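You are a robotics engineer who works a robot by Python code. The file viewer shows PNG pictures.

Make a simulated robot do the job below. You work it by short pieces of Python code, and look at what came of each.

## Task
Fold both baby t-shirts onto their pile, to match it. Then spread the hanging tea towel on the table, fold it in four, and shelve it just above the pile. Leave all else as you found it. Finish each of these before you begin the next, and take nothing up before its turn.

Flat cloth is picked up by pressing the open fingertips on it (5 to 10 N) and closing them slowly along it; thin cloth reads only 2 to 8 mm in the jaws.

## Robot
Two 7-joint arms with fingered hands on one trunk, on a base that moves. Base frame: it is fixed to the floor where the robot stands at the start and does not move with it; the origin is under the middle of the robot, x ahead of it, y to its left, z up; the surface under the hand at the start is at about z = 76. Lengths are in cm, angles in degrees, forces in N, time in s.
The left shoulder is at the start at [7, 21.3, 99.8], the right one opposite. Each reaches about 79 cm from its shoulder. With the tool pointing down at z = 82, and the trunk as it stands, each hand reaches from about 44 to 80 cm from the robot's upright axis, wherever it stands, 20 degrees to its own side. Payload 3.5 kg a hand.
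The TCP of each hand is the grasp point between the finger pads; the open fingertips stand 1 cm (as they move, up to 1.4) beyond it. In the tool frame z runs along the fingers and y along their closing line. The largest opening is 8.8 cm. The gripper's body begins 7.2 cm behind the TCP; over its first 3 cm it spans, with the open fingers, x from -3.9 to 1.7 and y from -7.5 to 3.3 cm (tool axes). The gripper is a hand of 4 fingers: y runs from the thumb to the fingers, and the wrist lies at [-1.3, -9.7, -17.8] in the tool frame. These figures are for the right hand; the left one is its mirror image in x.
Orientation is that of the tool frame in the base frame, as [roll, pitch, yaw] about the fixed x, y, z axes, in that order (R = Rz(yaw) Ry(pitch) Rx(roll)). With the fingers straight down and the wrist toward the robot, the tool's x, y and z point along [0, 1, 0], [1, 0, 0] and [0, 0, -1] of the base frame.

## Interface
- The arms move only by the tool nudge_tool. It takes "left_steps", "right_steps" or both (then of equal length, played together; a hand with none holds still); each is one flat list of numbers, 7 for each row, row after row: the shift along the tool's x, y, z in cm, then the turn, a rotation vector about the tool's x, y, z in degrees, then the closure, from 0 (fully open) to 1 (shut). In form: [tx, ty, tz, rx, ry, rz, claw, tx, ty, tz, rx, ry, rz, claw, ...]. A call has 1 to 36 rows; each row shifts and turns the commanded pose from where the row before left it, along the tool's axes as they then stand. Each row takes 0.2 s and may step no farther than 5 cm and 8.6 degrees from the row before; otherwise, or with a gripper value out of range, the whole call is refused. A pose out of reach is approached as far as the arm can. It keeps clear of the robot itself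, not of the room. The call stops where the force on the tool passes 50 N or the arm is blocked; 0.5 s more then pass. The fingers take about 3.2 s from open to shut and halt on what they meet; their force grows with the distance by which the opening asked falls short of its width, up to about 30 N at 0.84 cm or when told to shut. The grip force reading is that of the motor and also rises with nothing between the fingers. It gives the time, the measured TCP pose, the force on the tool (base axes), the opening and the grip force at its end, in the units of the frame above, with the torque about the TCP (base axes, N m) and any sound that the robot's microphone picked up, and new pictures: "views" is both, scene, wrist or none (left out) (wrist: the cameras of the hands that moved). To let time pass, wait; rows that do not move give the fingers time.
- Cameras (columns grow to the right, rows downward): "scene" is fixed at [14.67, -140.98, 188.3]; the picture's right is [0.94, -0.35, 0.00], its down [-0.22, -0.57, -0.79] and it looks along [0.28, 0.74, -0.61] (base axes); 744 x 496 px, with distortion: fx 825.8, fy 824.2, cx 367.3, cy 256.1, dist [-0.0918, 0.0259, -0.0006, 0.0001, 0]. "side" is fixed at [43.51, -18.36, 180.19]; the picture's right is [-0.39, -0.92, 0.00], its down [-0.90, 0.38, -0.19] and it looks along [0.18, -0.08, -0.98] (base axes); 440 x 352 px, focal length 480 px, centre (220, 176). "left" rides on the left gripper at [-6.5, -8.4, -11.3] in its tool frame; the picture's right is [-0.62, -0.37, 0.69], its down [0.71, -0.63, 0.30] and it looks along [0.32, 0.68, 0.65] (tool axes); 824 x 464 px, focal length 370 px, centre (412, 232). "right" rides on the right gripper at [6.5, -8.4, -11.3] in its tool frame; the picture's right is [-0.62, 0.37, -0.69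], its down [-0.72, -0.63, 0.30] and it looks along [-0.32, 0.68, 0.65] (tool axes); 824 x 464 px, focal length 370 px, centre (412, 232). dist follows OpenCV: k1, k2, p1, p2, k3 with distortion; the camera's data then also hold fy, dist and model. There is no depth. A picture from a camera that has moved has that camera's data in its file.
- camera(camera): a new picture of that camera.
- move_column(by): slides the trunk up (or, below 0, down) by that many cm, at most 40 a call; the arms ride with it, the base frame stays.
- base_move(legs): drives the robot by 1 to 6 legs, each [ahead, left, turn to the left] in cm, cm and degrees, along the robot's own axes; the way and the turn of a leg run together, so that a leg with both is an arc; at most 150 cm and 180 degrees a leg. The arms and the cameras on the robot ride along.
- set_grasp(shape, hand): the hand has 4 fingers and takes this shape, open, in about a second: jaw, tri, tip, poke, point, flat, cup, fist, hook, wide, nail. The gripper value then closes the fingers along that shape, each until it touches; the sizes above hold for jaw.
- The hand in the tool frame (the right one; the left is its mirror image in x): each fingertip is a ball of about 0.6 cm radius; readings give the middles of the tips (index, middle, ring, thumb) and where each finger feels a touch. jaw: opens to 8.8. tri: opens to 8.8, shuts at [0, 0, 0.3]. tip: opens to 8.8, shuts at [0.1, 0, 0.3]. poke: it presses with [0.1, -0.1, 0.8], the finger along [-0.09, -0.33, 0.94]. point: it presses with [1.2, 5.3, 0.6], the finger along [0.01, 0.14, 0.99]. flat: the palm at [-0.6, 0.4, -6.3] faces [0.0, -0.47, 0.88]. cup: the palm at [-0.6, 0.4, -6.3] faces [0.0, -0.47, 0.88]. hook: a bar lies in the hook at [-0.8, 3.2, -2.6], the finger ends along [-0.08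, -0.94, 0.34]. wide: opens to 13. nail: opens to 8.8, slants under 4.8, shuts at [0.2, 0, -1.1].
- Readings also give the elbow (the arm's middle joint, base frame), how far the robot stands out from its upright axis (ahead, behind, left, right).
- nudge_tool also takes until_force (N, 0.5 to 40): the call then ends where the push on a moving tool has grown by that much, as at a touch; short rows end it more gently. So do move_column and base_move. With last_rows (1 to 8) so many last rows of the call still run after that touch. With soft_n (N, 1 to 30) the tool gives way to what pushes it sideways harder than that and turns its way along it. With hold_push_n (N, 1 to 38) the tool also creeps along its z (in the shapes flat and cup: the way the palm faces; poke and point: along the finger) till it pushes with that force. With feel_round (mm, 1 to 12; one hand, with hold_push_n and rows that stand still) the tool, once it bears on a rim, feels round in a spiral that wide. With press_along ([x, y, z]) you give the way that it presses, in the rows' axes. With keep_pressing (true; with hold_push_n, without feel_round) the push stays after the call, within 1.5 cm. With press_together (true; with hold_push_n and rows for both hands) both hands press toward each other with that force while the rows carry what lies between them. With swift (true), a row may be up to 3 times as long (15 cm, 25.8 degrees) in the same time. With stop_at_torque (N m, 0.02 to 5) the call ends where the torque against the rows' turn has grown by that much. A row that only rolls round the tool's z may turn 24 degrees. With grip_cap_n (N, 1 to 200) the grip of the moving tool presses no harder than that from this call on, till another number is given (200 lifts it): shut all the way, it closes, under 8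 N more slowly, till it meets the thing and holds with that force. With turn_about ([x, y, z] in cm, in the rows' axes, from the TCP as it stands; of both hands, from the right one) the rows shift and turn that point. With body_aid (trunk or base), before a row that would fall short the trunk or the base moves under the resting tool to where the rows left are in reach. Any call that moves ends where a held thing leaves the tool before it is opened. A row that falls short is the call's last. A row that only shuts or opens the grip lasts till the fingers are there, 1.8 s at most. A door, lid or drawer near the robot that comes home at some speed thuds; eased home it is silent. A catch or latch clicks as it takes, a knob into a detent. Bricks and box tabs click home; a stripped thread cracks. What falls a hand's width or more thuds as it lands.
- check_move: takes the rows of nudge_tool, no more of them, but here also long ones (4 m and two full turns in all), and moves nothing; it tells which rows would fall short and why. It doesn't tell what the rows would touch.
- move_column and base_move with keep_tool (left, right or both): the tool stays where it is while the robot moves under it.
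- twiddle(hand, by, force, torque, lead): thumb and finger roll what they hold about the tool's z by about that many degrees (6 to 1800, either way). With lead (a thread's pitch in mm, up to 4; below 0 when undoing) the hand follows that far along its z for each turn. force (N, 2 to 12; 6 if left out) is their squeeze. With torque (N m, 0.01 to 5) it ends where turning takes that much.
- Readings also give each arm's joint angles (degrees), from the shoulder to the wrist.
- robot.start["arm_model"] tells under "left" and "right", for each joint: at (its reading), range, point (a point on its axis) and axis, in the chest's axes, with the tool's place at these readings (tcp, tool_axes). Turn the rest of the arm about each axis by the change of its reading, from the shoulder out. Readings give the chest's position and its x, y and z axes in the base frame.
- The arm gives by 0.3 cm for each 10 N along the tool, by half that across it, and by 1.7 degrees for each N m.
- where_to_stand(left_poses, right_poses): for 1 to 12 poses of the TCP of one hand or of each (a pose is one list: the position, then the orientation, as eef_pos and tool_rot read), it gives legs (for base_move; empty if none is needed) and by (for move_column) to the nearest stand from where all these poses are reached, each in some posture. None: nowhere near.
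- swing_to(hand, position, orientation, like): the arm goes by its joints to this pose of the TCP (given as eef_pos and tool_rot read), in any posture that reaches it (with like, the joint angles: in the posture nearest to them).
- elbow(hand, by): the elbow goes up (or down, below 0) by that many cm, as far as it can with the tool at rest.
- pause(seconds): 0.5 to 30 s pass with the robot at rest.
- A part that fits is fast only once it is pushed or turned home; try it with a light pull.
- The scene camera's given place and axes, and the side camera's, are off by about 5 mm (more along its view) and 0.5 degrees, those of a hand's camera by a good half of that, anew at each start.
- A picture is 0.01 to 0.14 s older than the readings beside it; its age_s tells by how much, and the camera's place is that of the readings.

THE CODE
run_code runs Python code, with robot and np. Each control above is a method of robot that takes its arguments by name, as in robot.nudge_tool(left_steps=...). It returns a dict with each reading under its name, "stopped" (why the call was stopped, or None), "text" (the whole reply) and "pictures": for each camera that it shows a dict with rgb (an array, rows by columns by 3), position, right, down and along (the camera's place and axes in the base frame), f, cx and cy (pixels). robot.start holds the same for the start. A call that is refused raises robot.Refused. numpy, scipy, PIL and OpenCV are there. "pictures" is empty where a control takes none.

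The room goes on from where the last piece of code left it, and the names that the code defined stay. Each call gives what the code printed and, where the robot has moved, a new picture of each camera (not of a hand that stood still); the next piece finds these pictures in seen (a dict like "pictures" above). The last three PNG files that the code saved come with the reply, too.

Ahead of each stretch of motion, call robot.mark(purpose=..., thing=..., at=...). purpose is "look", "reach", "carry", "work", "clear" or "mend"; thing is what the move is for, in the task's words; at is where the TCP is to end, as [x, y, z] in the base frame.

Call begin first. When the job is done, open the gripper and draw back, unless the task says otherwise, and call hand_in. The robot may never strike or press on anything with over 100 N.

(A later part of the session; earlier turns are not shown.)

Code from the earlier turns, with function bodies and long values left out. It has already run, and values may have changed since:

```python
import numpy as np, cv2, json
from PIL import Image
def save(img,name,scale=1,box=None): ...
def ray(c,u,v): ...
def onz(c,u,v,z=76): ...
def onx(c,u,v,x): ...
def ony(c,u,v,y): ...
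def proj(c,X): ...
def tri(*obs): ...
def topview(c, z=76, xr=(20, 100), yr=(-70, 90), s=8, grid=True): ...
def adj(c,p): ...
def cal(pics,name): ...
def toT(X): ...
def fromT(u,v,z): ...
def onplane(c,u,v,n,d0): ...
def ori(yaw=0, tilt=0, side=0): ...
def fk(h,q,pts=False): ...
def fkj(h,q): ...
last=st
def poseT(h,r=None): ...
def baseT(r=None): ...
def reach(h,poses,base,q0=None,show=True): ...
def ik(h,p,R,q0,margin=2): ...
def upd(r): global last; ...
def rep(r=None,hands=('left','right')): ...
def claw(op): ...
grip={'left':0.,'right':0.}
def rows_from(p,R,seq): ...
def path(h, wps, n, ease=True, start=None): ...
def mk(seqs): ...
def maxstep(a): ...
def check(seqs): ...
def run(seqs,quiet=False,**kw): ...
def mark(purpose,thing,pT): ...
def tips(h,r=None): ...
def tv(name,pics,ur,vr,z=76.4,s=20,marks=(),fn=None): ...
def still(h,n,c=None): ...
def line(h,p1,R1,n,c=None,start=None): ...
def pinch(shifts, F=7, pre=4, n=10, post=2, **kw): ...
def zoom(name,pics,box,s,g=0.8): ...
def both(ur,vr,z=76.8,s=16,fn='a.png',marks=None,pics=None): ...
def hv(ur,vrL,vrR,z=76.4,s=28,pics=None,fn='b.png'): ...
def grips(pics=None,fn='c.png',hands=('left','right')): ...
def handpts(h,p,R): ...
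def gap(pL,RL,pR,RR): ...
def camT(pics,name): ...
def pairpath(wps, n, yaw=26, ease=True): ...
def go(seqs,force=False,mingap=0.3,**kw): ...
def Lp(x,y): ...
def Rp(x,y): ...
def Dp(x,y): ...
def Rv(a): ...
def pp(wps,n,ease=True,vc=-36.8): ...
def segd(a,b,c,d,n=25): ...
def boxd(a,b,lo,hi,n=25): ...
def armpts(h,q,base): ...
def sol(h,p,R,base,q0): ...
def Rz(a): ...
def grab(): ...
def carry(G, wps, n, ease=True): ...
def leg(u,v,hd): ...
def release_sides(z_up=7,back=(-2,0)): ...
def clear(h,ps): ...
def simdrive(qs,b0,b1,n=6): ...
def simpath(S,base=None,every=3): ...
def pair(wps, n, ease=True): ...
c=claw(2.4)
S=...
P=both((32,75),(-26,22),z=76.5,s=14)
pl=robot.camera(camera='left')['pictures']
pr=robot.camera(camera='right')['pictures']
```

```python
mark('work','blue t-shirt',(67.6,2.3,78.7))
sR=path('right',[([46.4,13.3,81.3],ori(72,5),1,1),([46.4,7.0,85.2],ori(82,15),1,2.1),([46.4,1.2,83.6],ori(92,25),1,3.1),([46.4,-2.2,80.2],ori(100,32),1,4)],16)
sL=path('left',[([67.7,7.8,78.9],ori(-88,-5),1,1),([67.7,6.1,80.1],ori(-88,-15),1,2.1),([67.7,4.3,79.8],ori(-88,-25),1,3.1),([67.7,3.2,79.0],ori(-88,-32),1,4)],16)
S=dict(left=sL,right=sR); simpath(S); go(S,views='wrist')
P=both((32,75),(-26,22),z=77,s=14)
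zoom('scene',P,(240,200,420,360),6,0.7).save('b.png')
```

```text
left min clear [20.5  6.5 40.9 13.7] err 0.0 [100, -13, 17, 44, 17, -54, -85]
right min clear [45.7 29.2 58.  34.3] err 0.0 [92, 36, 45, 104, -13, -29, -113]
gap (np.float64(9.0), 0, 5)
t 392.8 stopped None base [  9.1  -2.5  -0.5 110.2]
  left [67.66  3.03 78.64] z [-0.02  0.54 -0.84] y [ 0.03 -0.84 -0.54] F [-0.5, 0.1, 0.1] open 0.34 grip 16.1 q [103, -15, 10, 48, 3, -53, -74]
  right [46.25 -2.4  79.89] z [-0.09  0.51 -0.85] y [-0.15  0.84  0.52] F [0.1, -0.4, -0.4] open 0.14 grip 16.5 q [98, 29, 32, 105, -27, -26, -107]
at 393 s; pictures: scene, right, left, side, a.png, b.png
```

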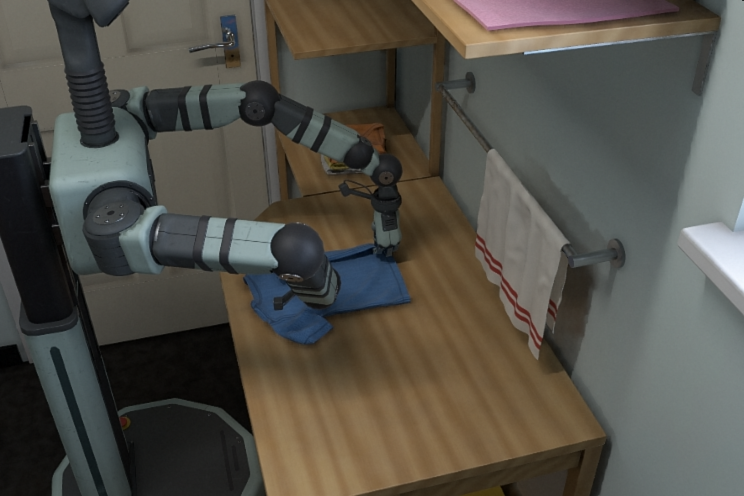

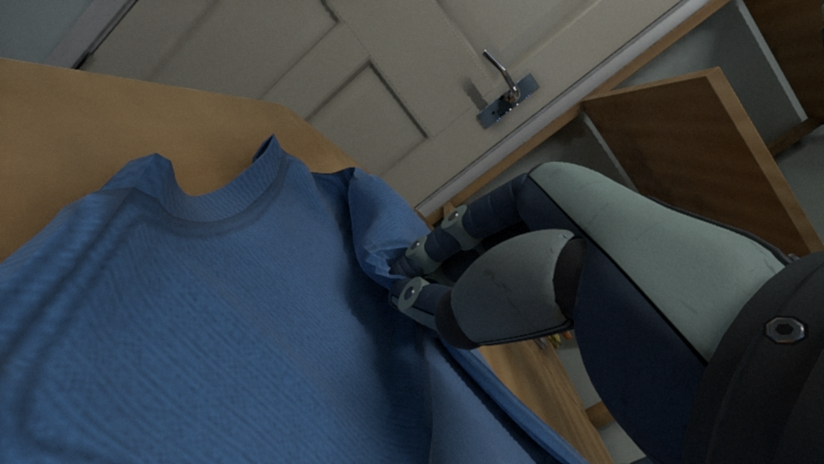

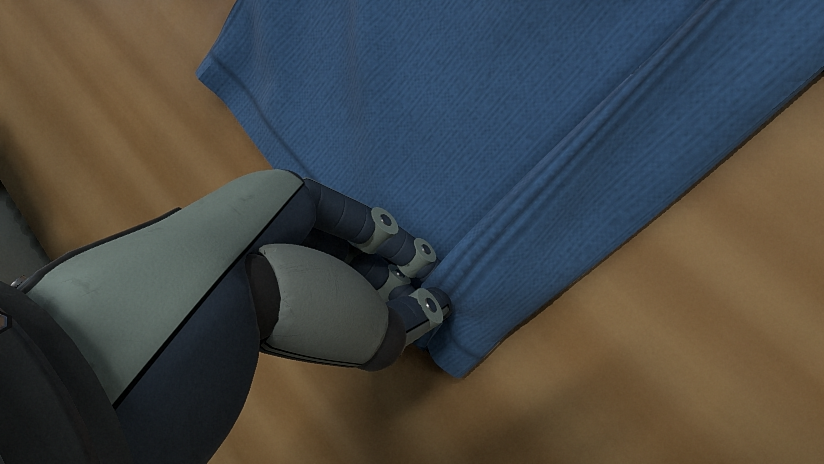

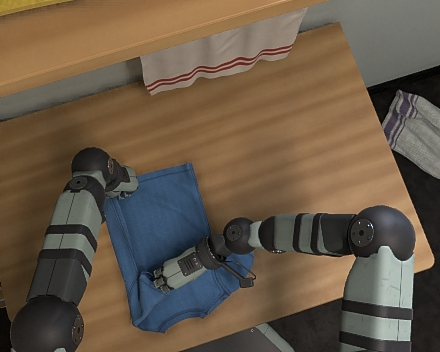

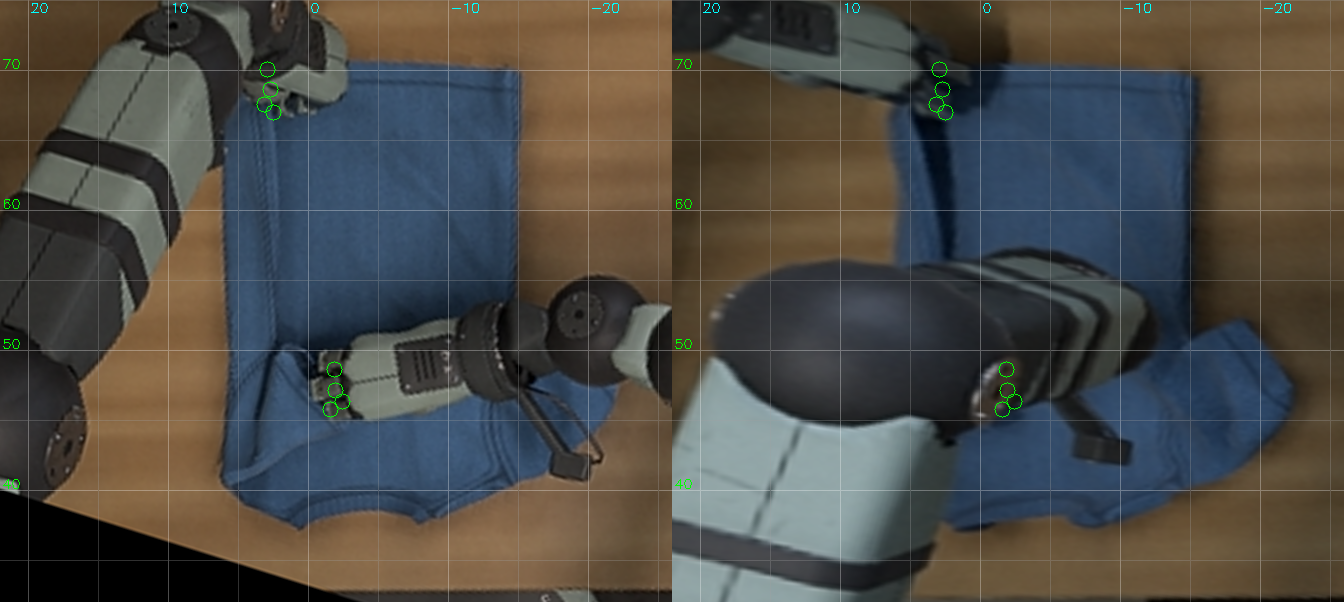

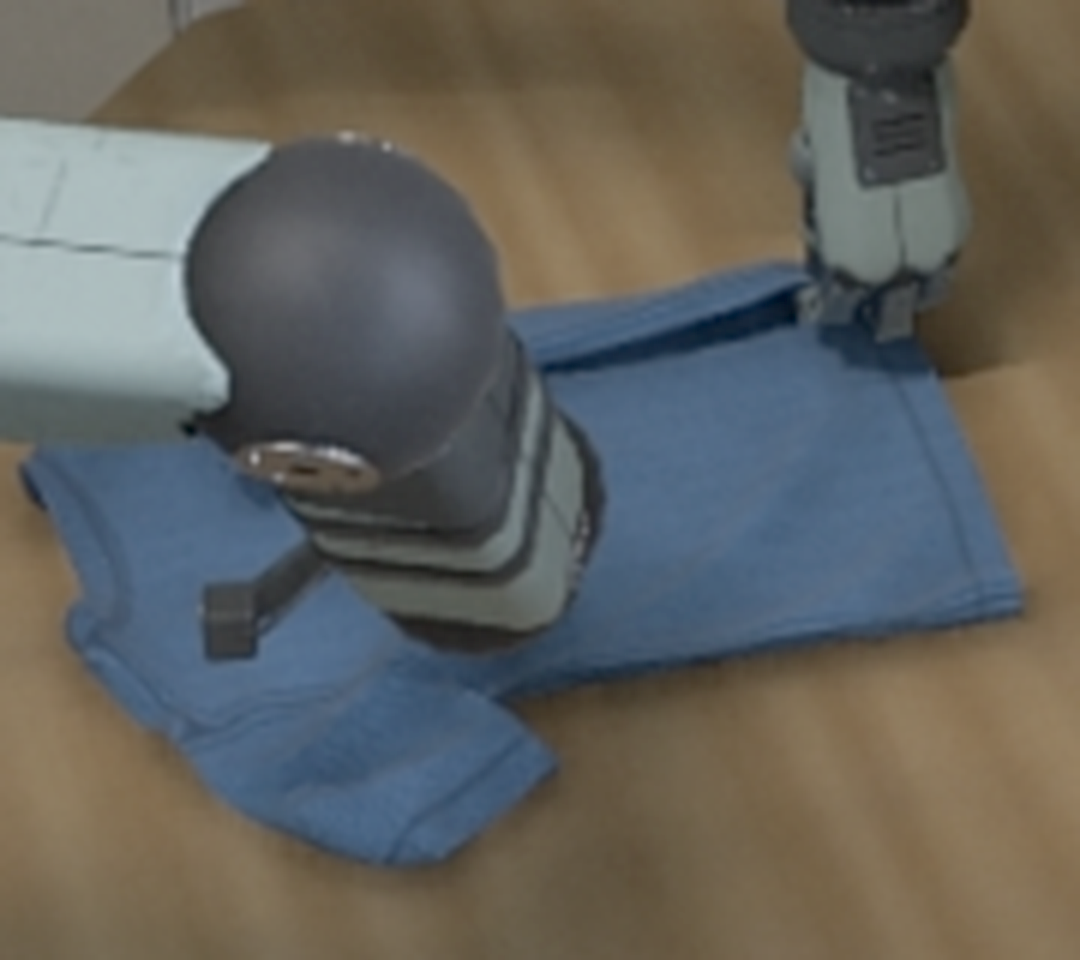

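```python
sR=path('right',[([46.2,-6.3,79.6],ori(100,32),1)],6); sL=path('left',[([67.7,0.5,78.6],ori(-88,-32),1)],6)
S=dict(left=sL,right=sR); simpath(S); go(S,views='wrist')
P=both((32,75),(-26,22),z=77,s=14)
zoom('scene',P,(240,200,420,360),6,0.7).save('b.png')
```

```text
left min clear [31.8 19.6 47.8 14.2] err 0.0 [97, -17, 13, 37, 12, -58, -79]
right min clear [57.1 50.2 82.2 34.7] err 0.0 [99, 33, 26, 104, -31, -32, -109]
gap (np.float64(12.3), 0, 6)
t 395.0 stopped None base [  9.1  -2.5  -0.5 110.2]
  left [67.65  0.7  78.63] z [-0.02  0.53 -0.85] y [ 0.03 -0.85 -0.53] F [-0.3, 0.0, -0.1] open 0.34 grip 16.3 q [100, -17, 10, 43, 4, -55, -72]
  right [46.22 -6.28 79.6 ] z [-0.09  0.52 -0.85] y [-0.15  0.84  0.53] F [0.6, -0.5, -0.5] open 0.14 grip 15.6 q [100, 34, 28, 105, -28, -31, -110]
at 395 s; pictures: scene, right, left, side, a.png, b.png
```

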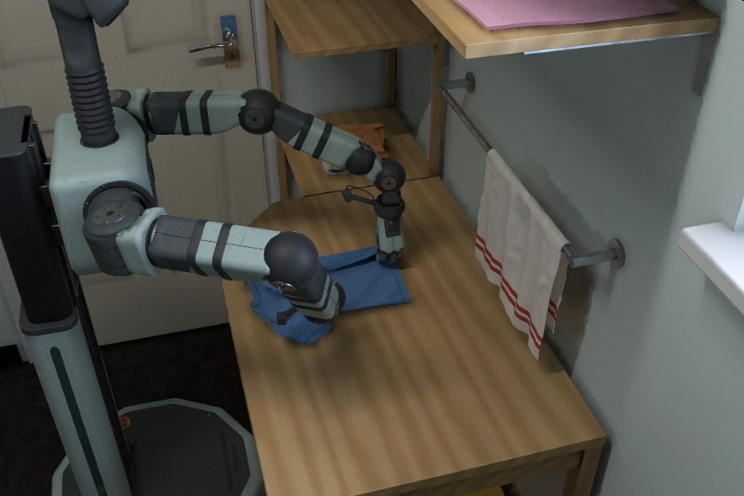

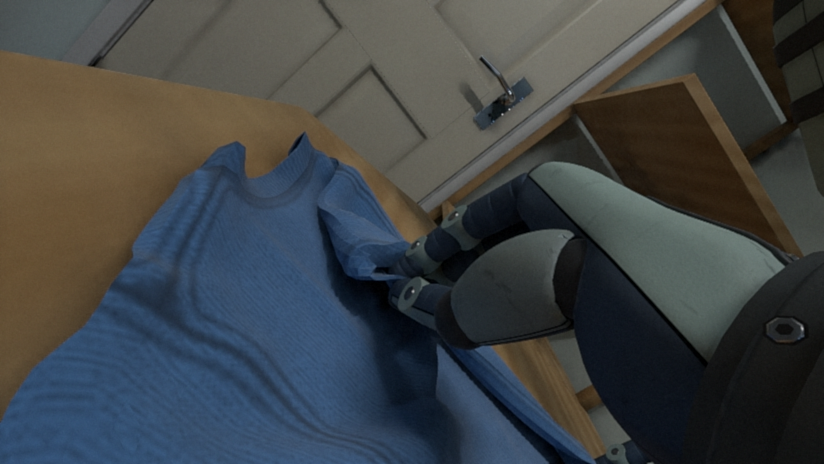

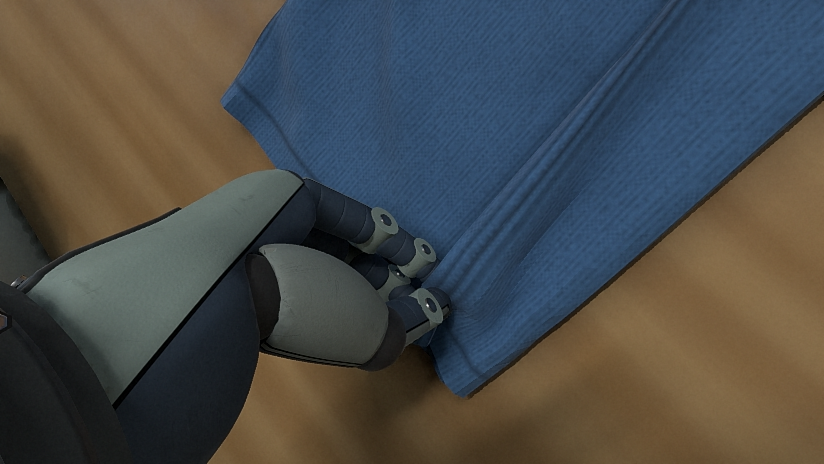

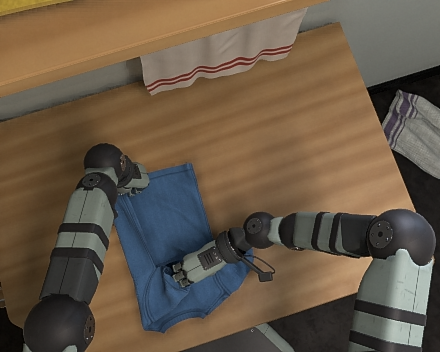

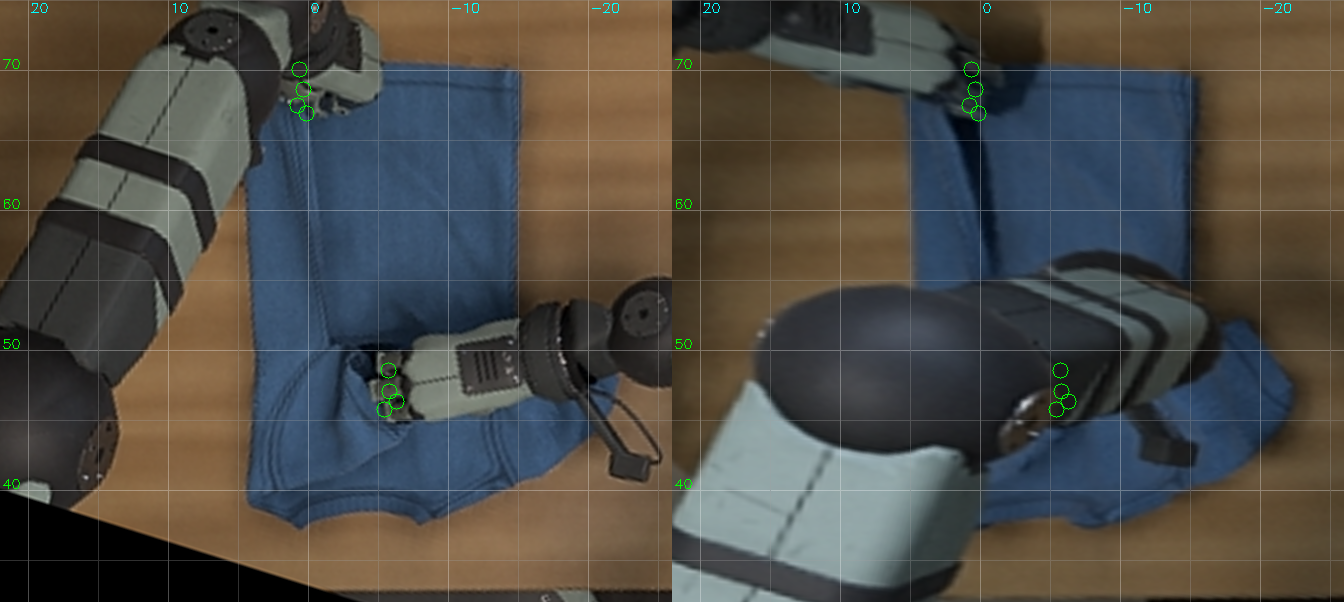

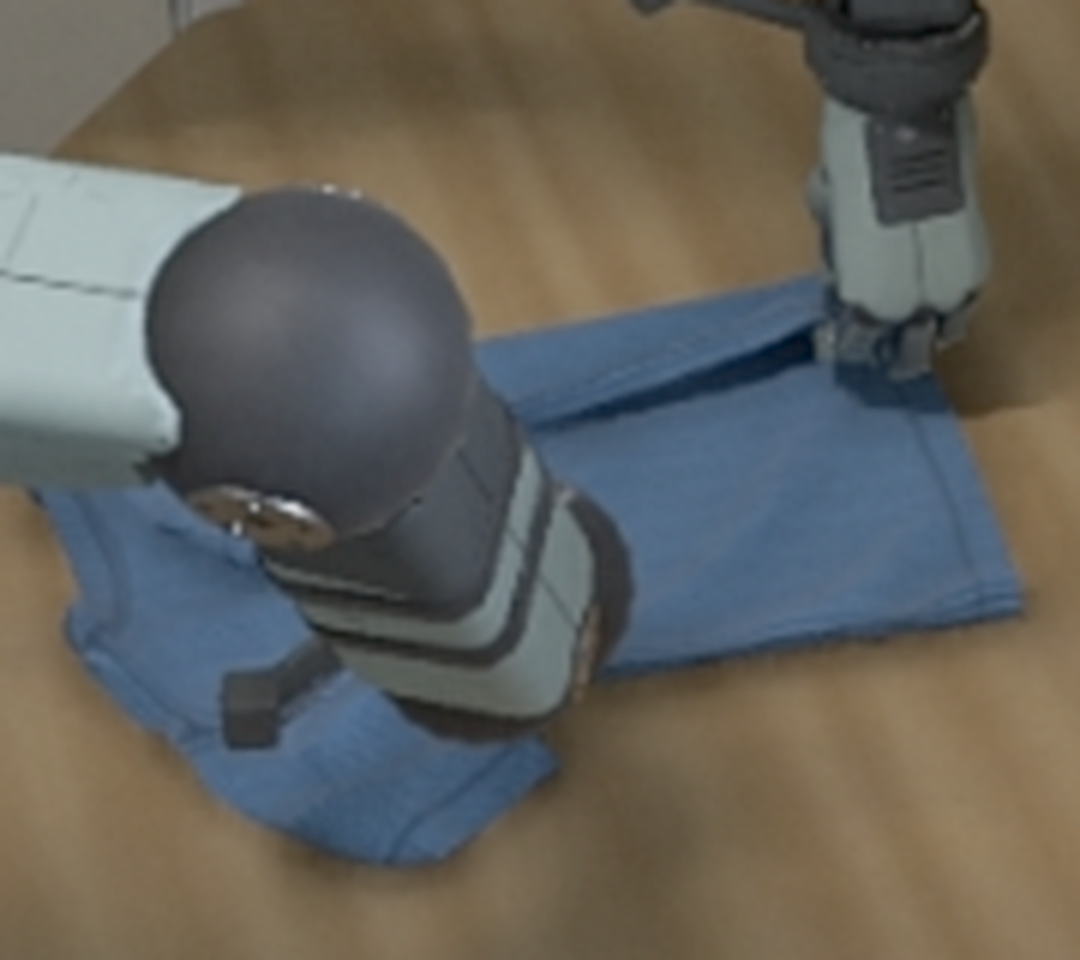

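```python
mark('reach','blue t-shirt',(67,-14,77.4))
c=claw(3.0); c2=claw(2.4)
sL=path('left',[([67.7,-2.2,78.8],ori(-88,-18),c,6),([67.2,-3,83],ori(-84,-8),c,9),([60,3,86],ori(-70,0),c,14),([51,0,87],ori(-58,0),c2,20),([49.3,-13,85],ori(-55,0),c2,26),([49.3,-19.6,81.3],ori(-55,0),c2,31)],31,ease=False)
sR=path('right',[([46.3,-9.2,79.8],ori(96,15),c,6),([46.5,-11.5,84],ori(90,5),c,9),([52,-20,86],ori(84,0),c,14),([63,-21,86],ori(86,0),c2,20),([67,-15.5,83.5],ori(88,0),c2,26),([67,-13.8,81],ori(88,0),c2,31)],31,ease=False)
S=dict(left=sL,right=sR); simpath(S); go(S,views='wrist')
P=both((32,75),(-26,22),z=77,s=14)
pp_=last['pictures']
Image.fromarray(np.hstack([tv('left',pp_,(36,58),(-28,-8),76.6,30,list(tips('left'))),tv('right',pp_,(54,76),(-22,-4),76.6,30,list(tips('right')))])).save('b.png')
```

```text
left min clear [29.6  8.8 39.2 14.2] err 0.0 [99, -5, 69, 96, 41, 20, -47]
right min clear [50.6 49.5 83.9 14.4] err 0.0 [104, 16, 29, 62, -8, -48, -90]
gap (np.float64(6.0), 5, 0)
t 401.7 stopped None base [  9.1  -2.5  -0.5 110.2]
  left [ 49.37 -19.7   81.3 ] z [-0.  0. -1.] y [ 0.58 -0.82 -0.  ] F [-0.7, 0.6, 0.3] open 2.38 grip 0.1 q [114, -14, 52, 99, 24, 14, -32]
  right [ 67.01 -13.78  80.98] z [ 0.    0.01 -1.  ] y [0.03 1.   0.01] F [0.3, -0.4, -0.8] open 2.42 grip 0.0 q [105, 16, 28, 64, -8, -46, -90]
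at 402 s; pictures: scene, right, left, side, a.png, b.png
```

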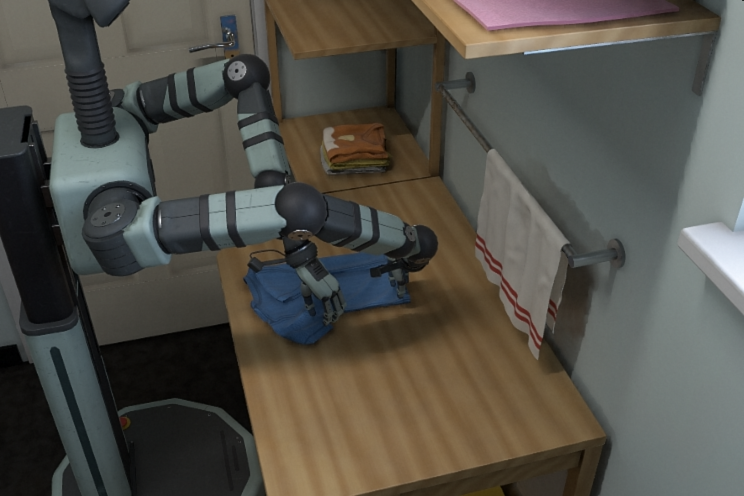

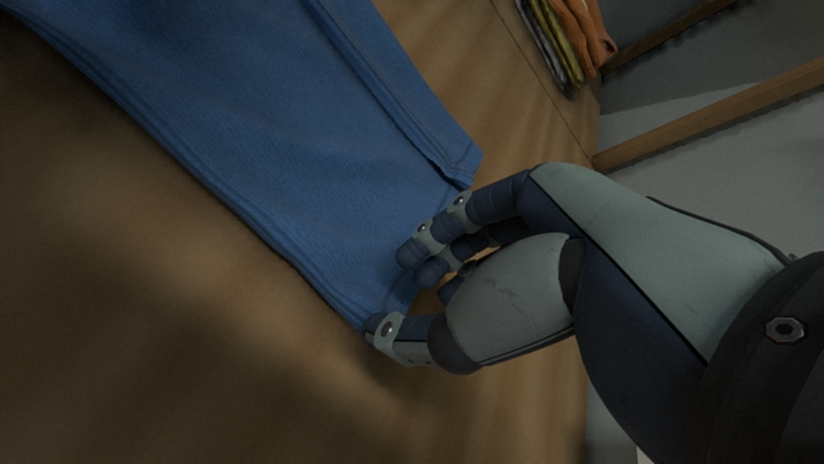

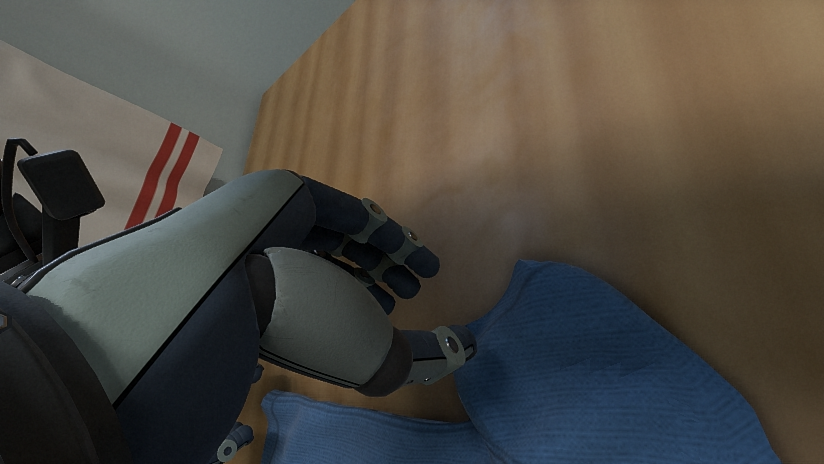

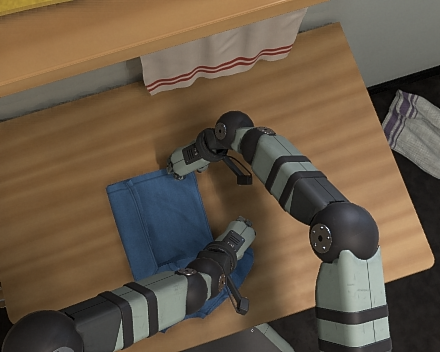

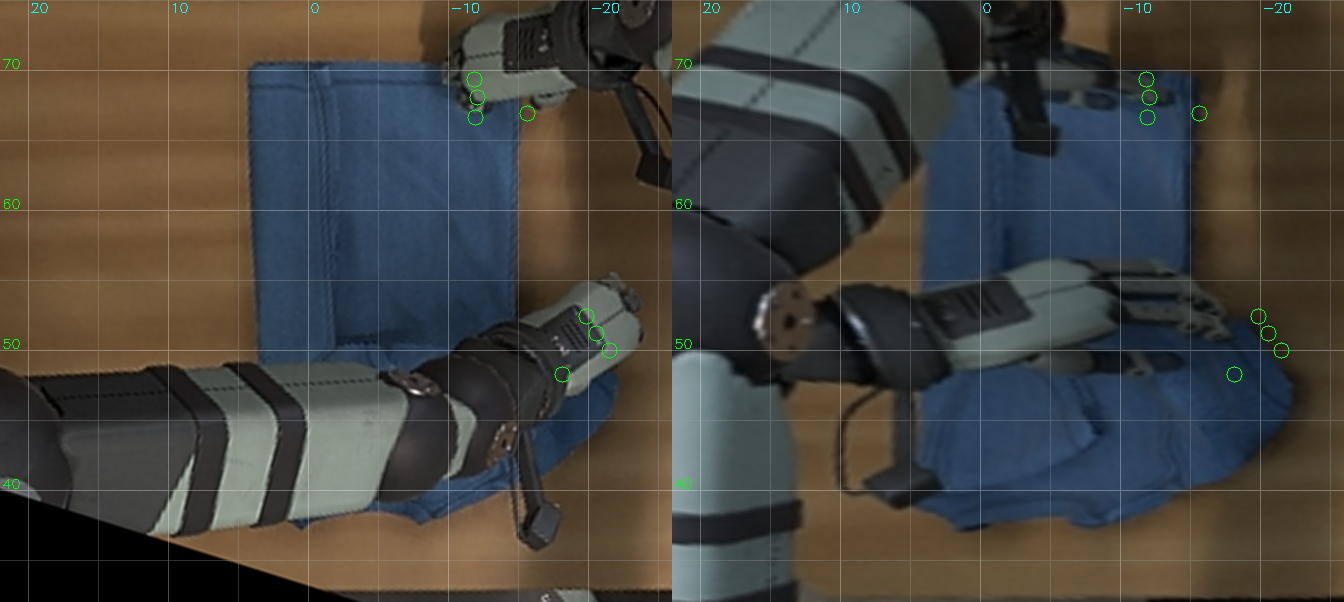

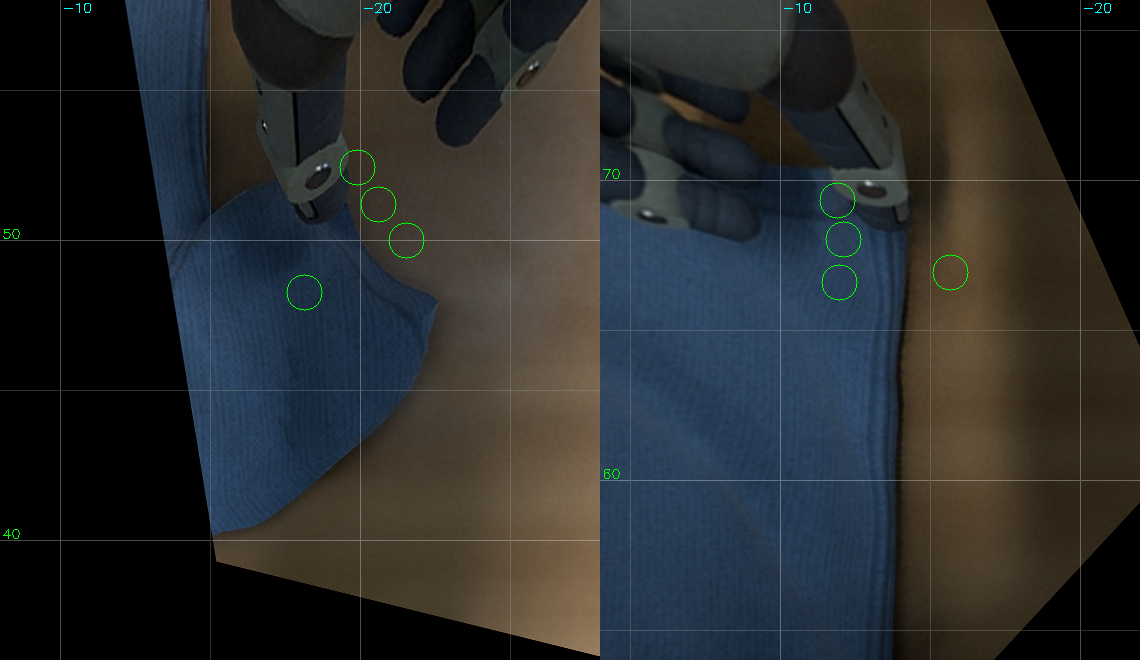

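```python
go(dict(left=path('left',[((49.1,-19.35,79.3),ori(-55,0),grip['left'],1),((49.1,-19.35,76.9),ori(-55,0),grip['left'],2.2)],6,ease=False),
        right=path('right',[((67.1,-13.15,79.2),ori(88,0),grip['right'],1),((67.1,-13.15,76.9),ori(88,0),grip['right'],2.2)],6,ease=False)),until_force=3)
pinch({'left':-1.2,'right':0.9},F=6,pre=4,n=7,post=2,grip_cap_n=16,views='wrist')
```

```text
gap (np.float64(6.1), 5, 0)
t 404.0 stopped stopped in row 6 (right hand): the force on the tool changed by as much as was asked; the commanded pose now lies on the row's line, as far along as the tool got base [  9.1  -2.5  -0.5 110.2]
  left [ 49.09 -19.29  77.88] z [-0.  0. -1.] y [ 0.58 -0.82 -0.  ] F [-0.3, -0.1, 0.1] open 2.38 grip 0.0 q [107, -13, 51, 97, 25, 18, -36]
  right [ 67.16 -13.13  77.79] z [ 0.    0.01 -1.  ] y [0.03 1.   0.01] F [0.3, -0.5, 0.3] open 2.42 grip 0.0 q [100, 15, 29, 60, -9, -46, -90]
t 407.1 stopped None base [  9.1  -2.5  -0.5 110.2]
  left [ 48.45 -18.56  77.1 ] z [ 0.   -0.01 -1.  ] y [ 0.58 -0.82  0.01] F [1.2, -2.0, 7.5] open 0.85 grip 15.8 q [106, -12, 50, 99, 23, 21, -37]
  right [ 67.2  -12.22  77.67] z [ 0.  0. -1.] y [0.03 1.   0.  ] F [1.1, -1.5, 6.9] open 0.68 grip 16.0 q [99, 13, 29, 58, -9, -45, -89]
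at 407 s; pictures: scene, right, left, side
```

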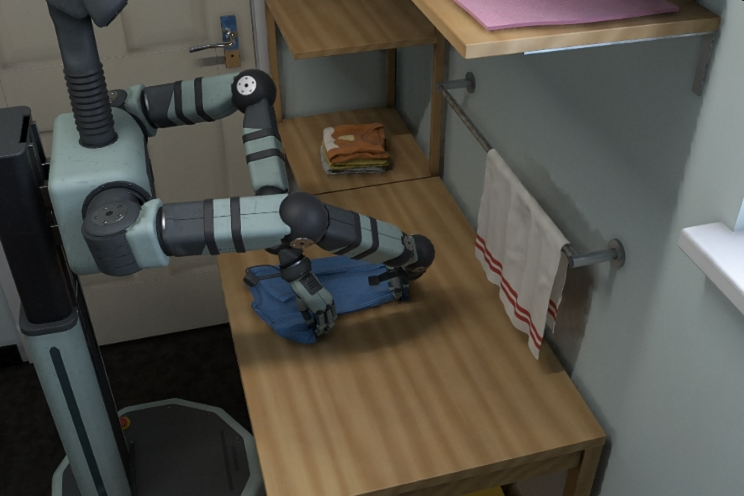

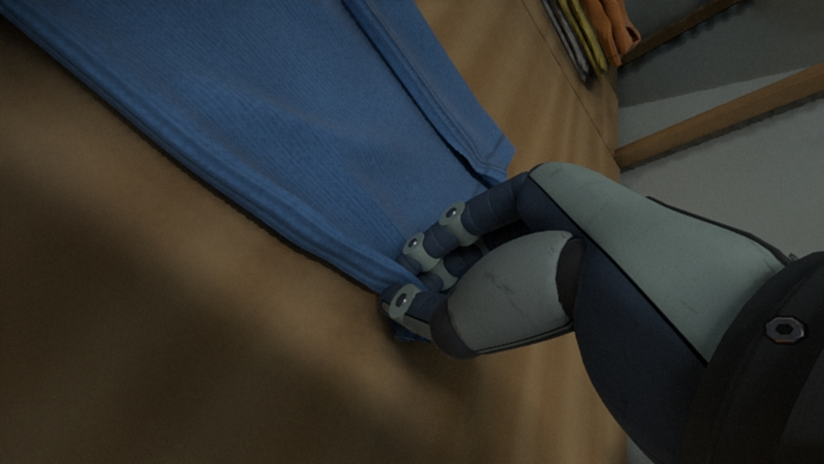

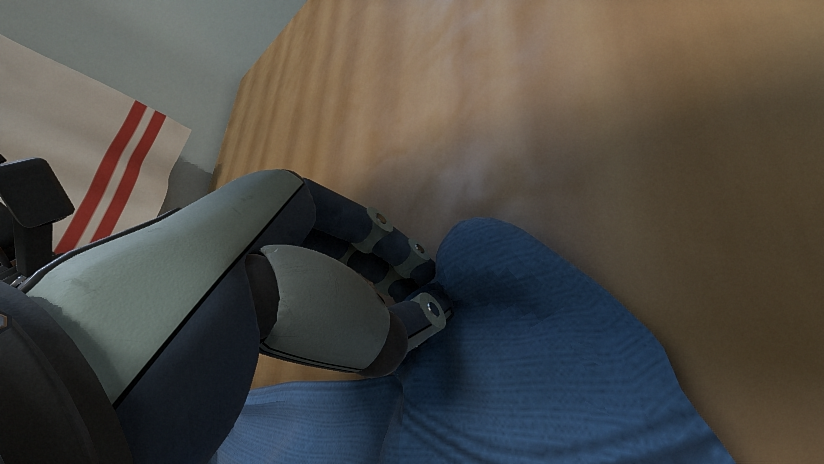

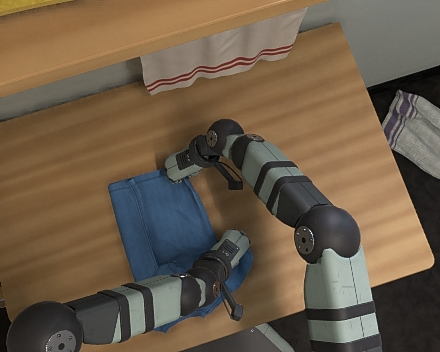

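```python
mark('work','blue t-shirt',(47.4,-2,80.3))
sL=path('left',[([48.0,-17.3,81.0],ori(-62,5),1,1),([47.6,-11.6,84.8],ori(-78,15),1,2.1),([47.5,-6.0,83.8],ori(-92,25),1,3.1),([47.4,-2.6,80.8],ori(-102,32),1,4)],16)
sR=path('right',[([67.2,-12.0,79.3],ori(88,-5),1,1),([67.2,-10.2,80.4],ori(88,-15),1,2.1),([67.2,-8.1,80.1],ori(88,-25),1,3.1),([67.2,-6.6,79.2],ori(88,-32),1,4)],16)
S=dict(left=sL,right=sR); simpath(S); go(S,views='wrist')
P=both((32,75),(-26,22),z=77,s=14)
zoom('scene',P,(240,200,420,360),6,0.7).save('b.png')
```

```text
left min clear [33.7  7.9 29.7 32.7] err 0.0 [93, 36, 45, 102, -14, -33, -112]
right min clear [36.7 33.9 72.4 14.1] err 0.0 [99, -16, 19, 40, 20, -56, -87]
gap (np.float64(7.2), 5, 0)
t 411.5 stopped None base [  9.1  -2.5  -0.5 110.2]
  left [47.58 -2.45 80.51] z [-0.12 -0.51 -0.85] y [-0.18 -0.83  0.52] F [-0.3, 0.1, 0.0] open 0.67 grip 15.3 q [100, 29, 31, 102, -28, -31, -105]
  right [67.2  -6.63 78.83] z [-0.02 -0.53 -0.85] y [ 0.03  0.85 -0.53] F [-0.3, 0.0, -0.8] open 0.47 grip 15.8 q [101, -17, 15, 44, 11, -54, -79]
at 412 s; pictures: scene, right, left, side, a.png, b.png
```

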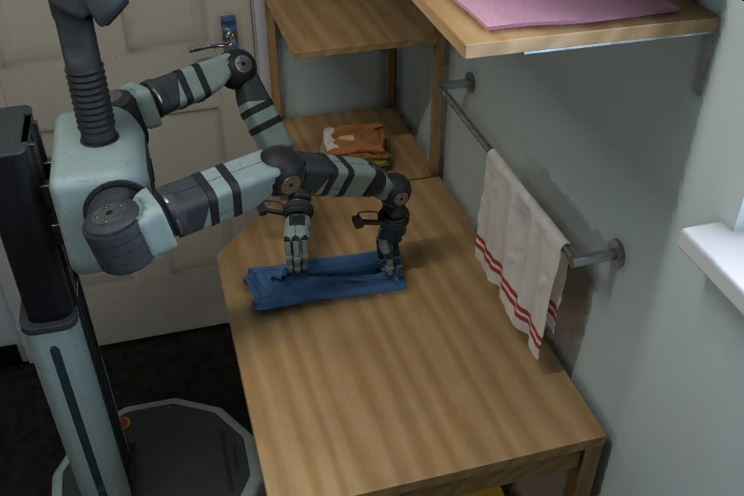

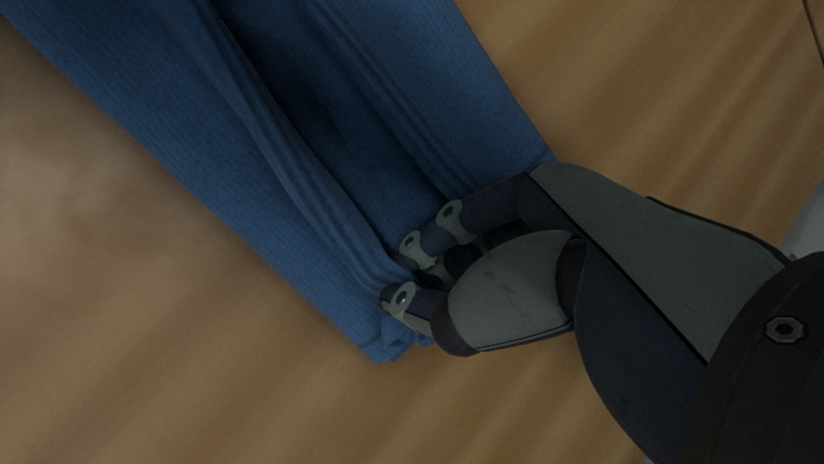

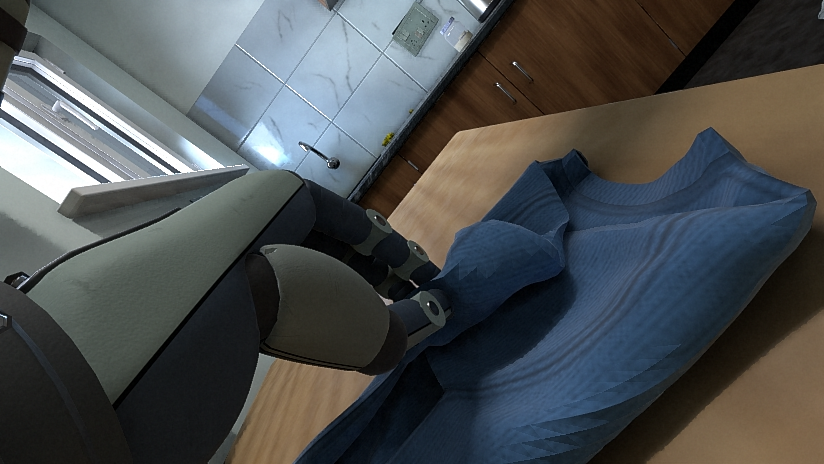

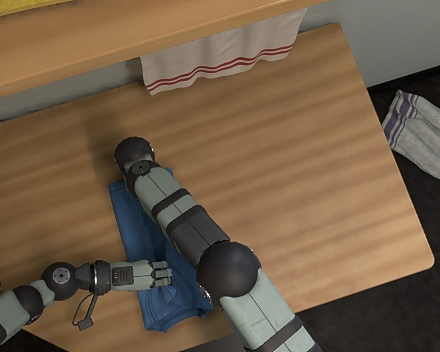

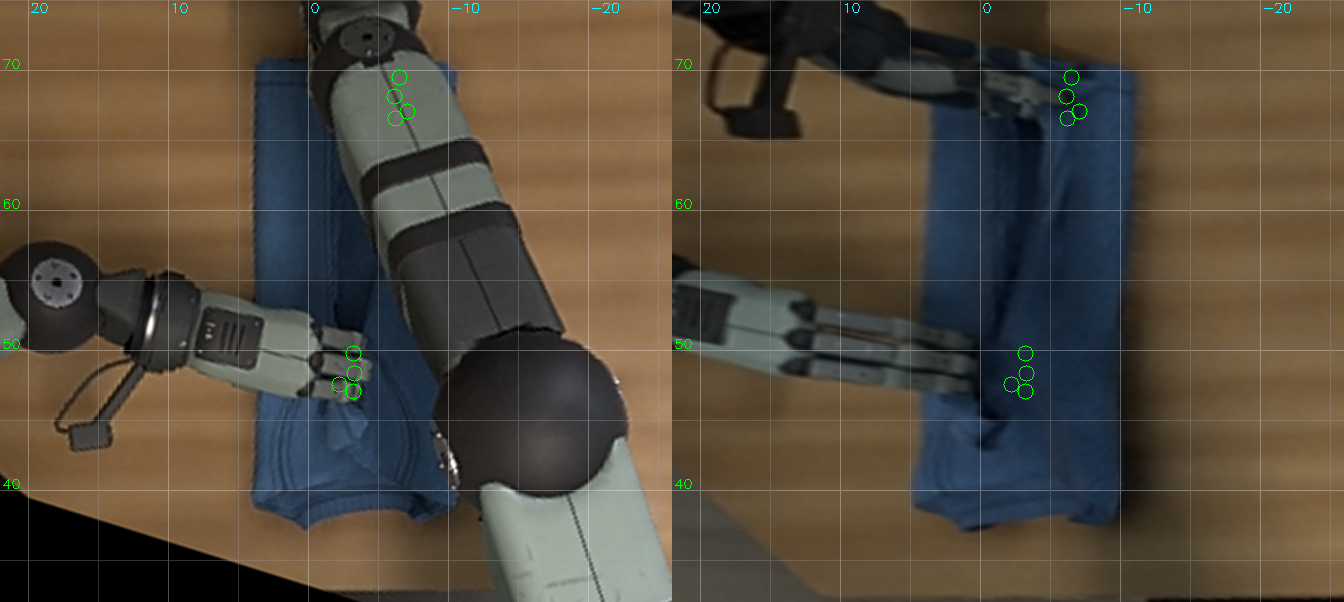

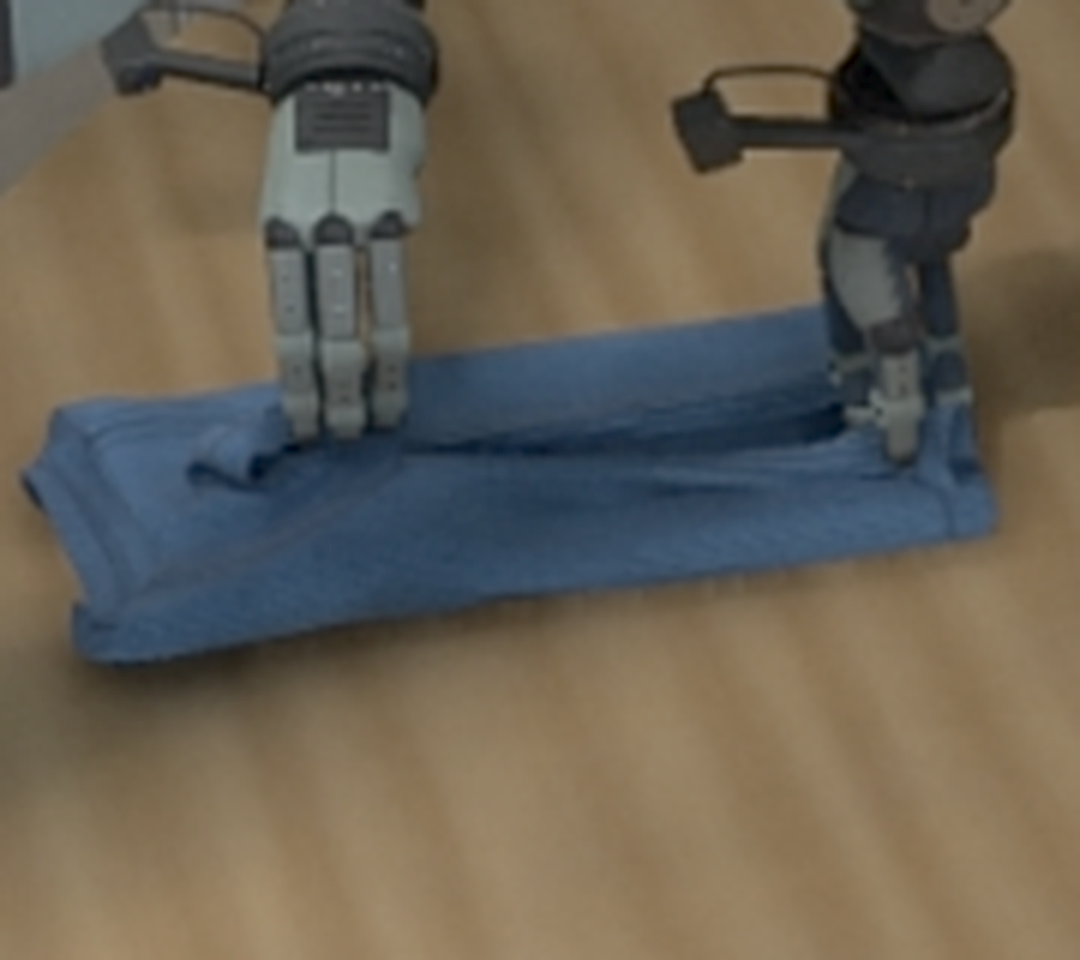

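```python
mark('clear','blue t-shirt',(44,6,85))
c=claw(3.0)
sL=path('left',[([47.4,-2.2,80.3],ori(-102,32),1,2),([47.3,0.6,80.4],ori(-98,15),c,8),([47,3,84],ori(-86,5),c,11),([44,5,86],ori(-62,0),c,17),([42,4,85],ori(-50,0),c,23)],23,ease=False)
sR=path('right',[([67.2,-5.8,78.8],ori(88,-32),1,2),([67.2,-3.0,79.0],ori(88,-18),c,8),([66.5,-3.5,83.5],ori(84,-8),c,11),([55,-11,86.5],ori(68,0),c,17),([42,-11,85],ori(50,0),c,23)],23,ease=False)
S=dict(left=sL,right=sR); simpath(S); check(S)
for yw,t in ((40,0),(40,5),(45,3),(50,5)):
    for h,s,v in (('left',-1,2.0),('right',1,-8.0)):
        q,e,ps=sol(h,(40.5,v,77.6),ori(s*yw,t),baseT(),[95,30,60,138,45,45,-45]); q2,e2,ps=sol(h,(66.8,v,80.4),Rv(-37)@ori(s*36,0),baseT(),[110,10,40,60,30,-40,-40])
        print(yw,t,h,round(e,1),q.round(0),round(e2,1),q2.round(0))
```

```text
left min clear [31.5  8.1 24.9 32.6] err 1.3 [67, 42, 116, 142, 82, 26, -50]
right min clear [36.1 34.2 72.7 14.5] err 1.4 [61, 46, 123, 142, 82, 23, -57]
{'left_steps': (np.float64(1.85), np.float64(5.2)), 'right_steps': (np.float64(2.97), np.float64(3.59))}
left hand would fall short: row 21, 22 (row 21: joint 4 at its end (1 is at the shoulder); short by 0.4 cm and 2.0 degrees; the last pose is in reach with the trunk moved by 5.0 cm; with body_aid the robot looks for a place from which the rows are in reach)
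right hand would fall short: row 23 (row 23: joint 4 at its end (1 is at the shoulder); short by 1.3 cm and 2.0 degrees; the last pose is in reach with the trunk moved by 5.0 cm; with body_aid the robot looks for a place from which the rows are in reach)
left fingertips at the last pose, as now bent (base frame): [[42.3, -0.8, 84.7], [43.3, 0.0, 84.8], [44.2, 1.2, 85.0], [41.9, 0.4, 84.9]]
right fingertips at the last pose, as now bent (base frame): [[40.7, -13.8, 84.6], [41.9, -15.0, 84.7], [42.5, -16.3, 84.9], [40.3, -15.1, 84.8]]
40 0 left 0.0 [ 94.  29.  59. 141.  46.  53. -36.] 0.0 [ 94.  -4.  29.  33.  18. -63. -38.]
40 0 right 0.0 [ 93.  33.  59. 141.  42.  52. -43.] 0.0 [ 93.  -4.  28.  32.  16. -65. -38.]
40 5 left 0.1 [ 74.  41.  75. 142.  44.  59. -57.] 0.0 [ 94.  -4.  29.  33.  18. -63. -38.]
40 5 right 0.2 [ 66.  46.  83. 142.  44.  57. -66.] 0.0 [ 93.  -4.  28.  32.  16. -65. -38.]
45 3 left 0.0 [ 88.  38.  60. 141.  33.  53. -60.] 0.0 [ 94.  -4.  29.  33.  18. -63. -38.]
45 3 right 0.0 [ 87.  41.  60. 141.  30.  51. -66.] 0.0 [ 93.  -4.  28.  32.  16. -65. -38.]
50 5 left 0.0 [ 84.  44.  61. 141.  23.  49. -78.] 0.0 [ 94.  -4.  29.  33.  18. -63. -38.]
50 5 right 0.0 [ 84.  47.  60. 141.  22.  47. -82.] 0.0 [ 93.  -4.  28.  32.  16. -65. -38.]
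at 412 s; pictures: scene, side
```

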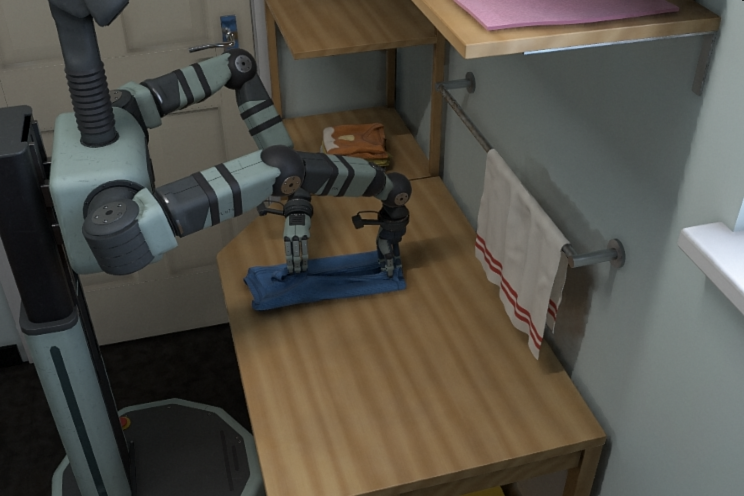

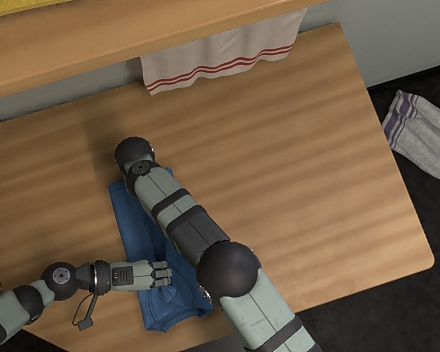

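```python
sL=path('left',[([47.4,-2.2,80.3],ori(-102,32),1,2),([47.3,0.6,80.4],ori(-98,15),c,8),([47,3,84],ori(-86,5),c,11),([46.8,5,85],ori(-62,0),c,17),([46.5,4,84],ori(-48,0),c,22)],22,ease=False)
sR=path('right',[([67.2,-5.8,78.8],ori(88,-32),1,2),([67.2,-3.0,79.0],ori(88,-18),c,8),([66.5,-3.5,83.5],ori(84,-8),c,11),([56,-11,85.5],ori(66,0),c,17),([46.5,-11,84],ori(48,0),c,22)],22,ease=False)
S=dict(left=sL,right=sR); simpath(S); go(S,views='wrist')
pp_=last['pictures']
mark('reach','blue t-shirt',(40.3,2.2,77.6))
upd(robot.base_move(legs=[[-5.5,0,0]])); rep()
P=both((32,75),(-22,16),z=77,s=16)
pl=robot.camera(camera='left')['pictures']; pr=robot.camera(camera='right')['pictures']
Image.fromarray(np.hstack([tv('left',pl,(33,55),(-14,8),77.2,28,list(tips('left'))),tv('right',pr,(33,55),(-14,8),77.2,28,list(tips('right')))])).point(lambda v:255*(v/255)**0.7).save('b.png')
Image.fromarray(np.vstack([pp_['left']['rgb'],pp_['right']['rgb']])).point(lambda v:255*(v/255)**0.7).save('c.png')
```

```text
left min clear [35.9  8.1 33.2 32.6] err 0.0 [127, 26, 34, 137, 14, 26, -51]
right min clear [36.1 34.2 72.7 14.5] err 0.0 [123, 36, 39, 137, 21, 24, -57]
gap (np.float64(6.9), 6, 6)
t 417.2 stopped None base [  9.1  -2.5  -0.5 110.3]
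  left [46.52  4.02 83.95] z [ 0.   -0.01 -1.  ] y [ 0.67 -0.74  0.01] F [-0.6, 0.4, -0.1] open 3.01 grip 0.1 q [131, 21, 26, 138, 5, 26, -51]
  right [ 46.51 -10.99  83.89] z [ 0.  0. -1.] y [0.67 0.75 0.  ] F [0.6, -0.3, -0.9] open 3.0 grip 0.1 q [130, 26, 27, 138, 7, 24, -55]
t 418.8 stopped None base [  3.4  -2.4  -0.5 110.3]
  left [41.19  4.08 83.97] z [ 0.   -0.01 -1.  ] y [ 0.67 -0.74  0.01] F [-0.3, 0.1, 0.0] open 3.01 grip 0.1 q [131, 21, 26, 138, 5, 26, -51]
  right [ 41.12 -10.95  83.82] z [ 0.  0. -1.] y [0.67 0.75 0.  ] F [0.4, -0.2, -0.9] open 3.0 grip 0.1 q [130, 26, 27, 137, 7, 24, -55]
at 419 s; pictures: scene, right, left, side, a.png, b.png, c.png
```

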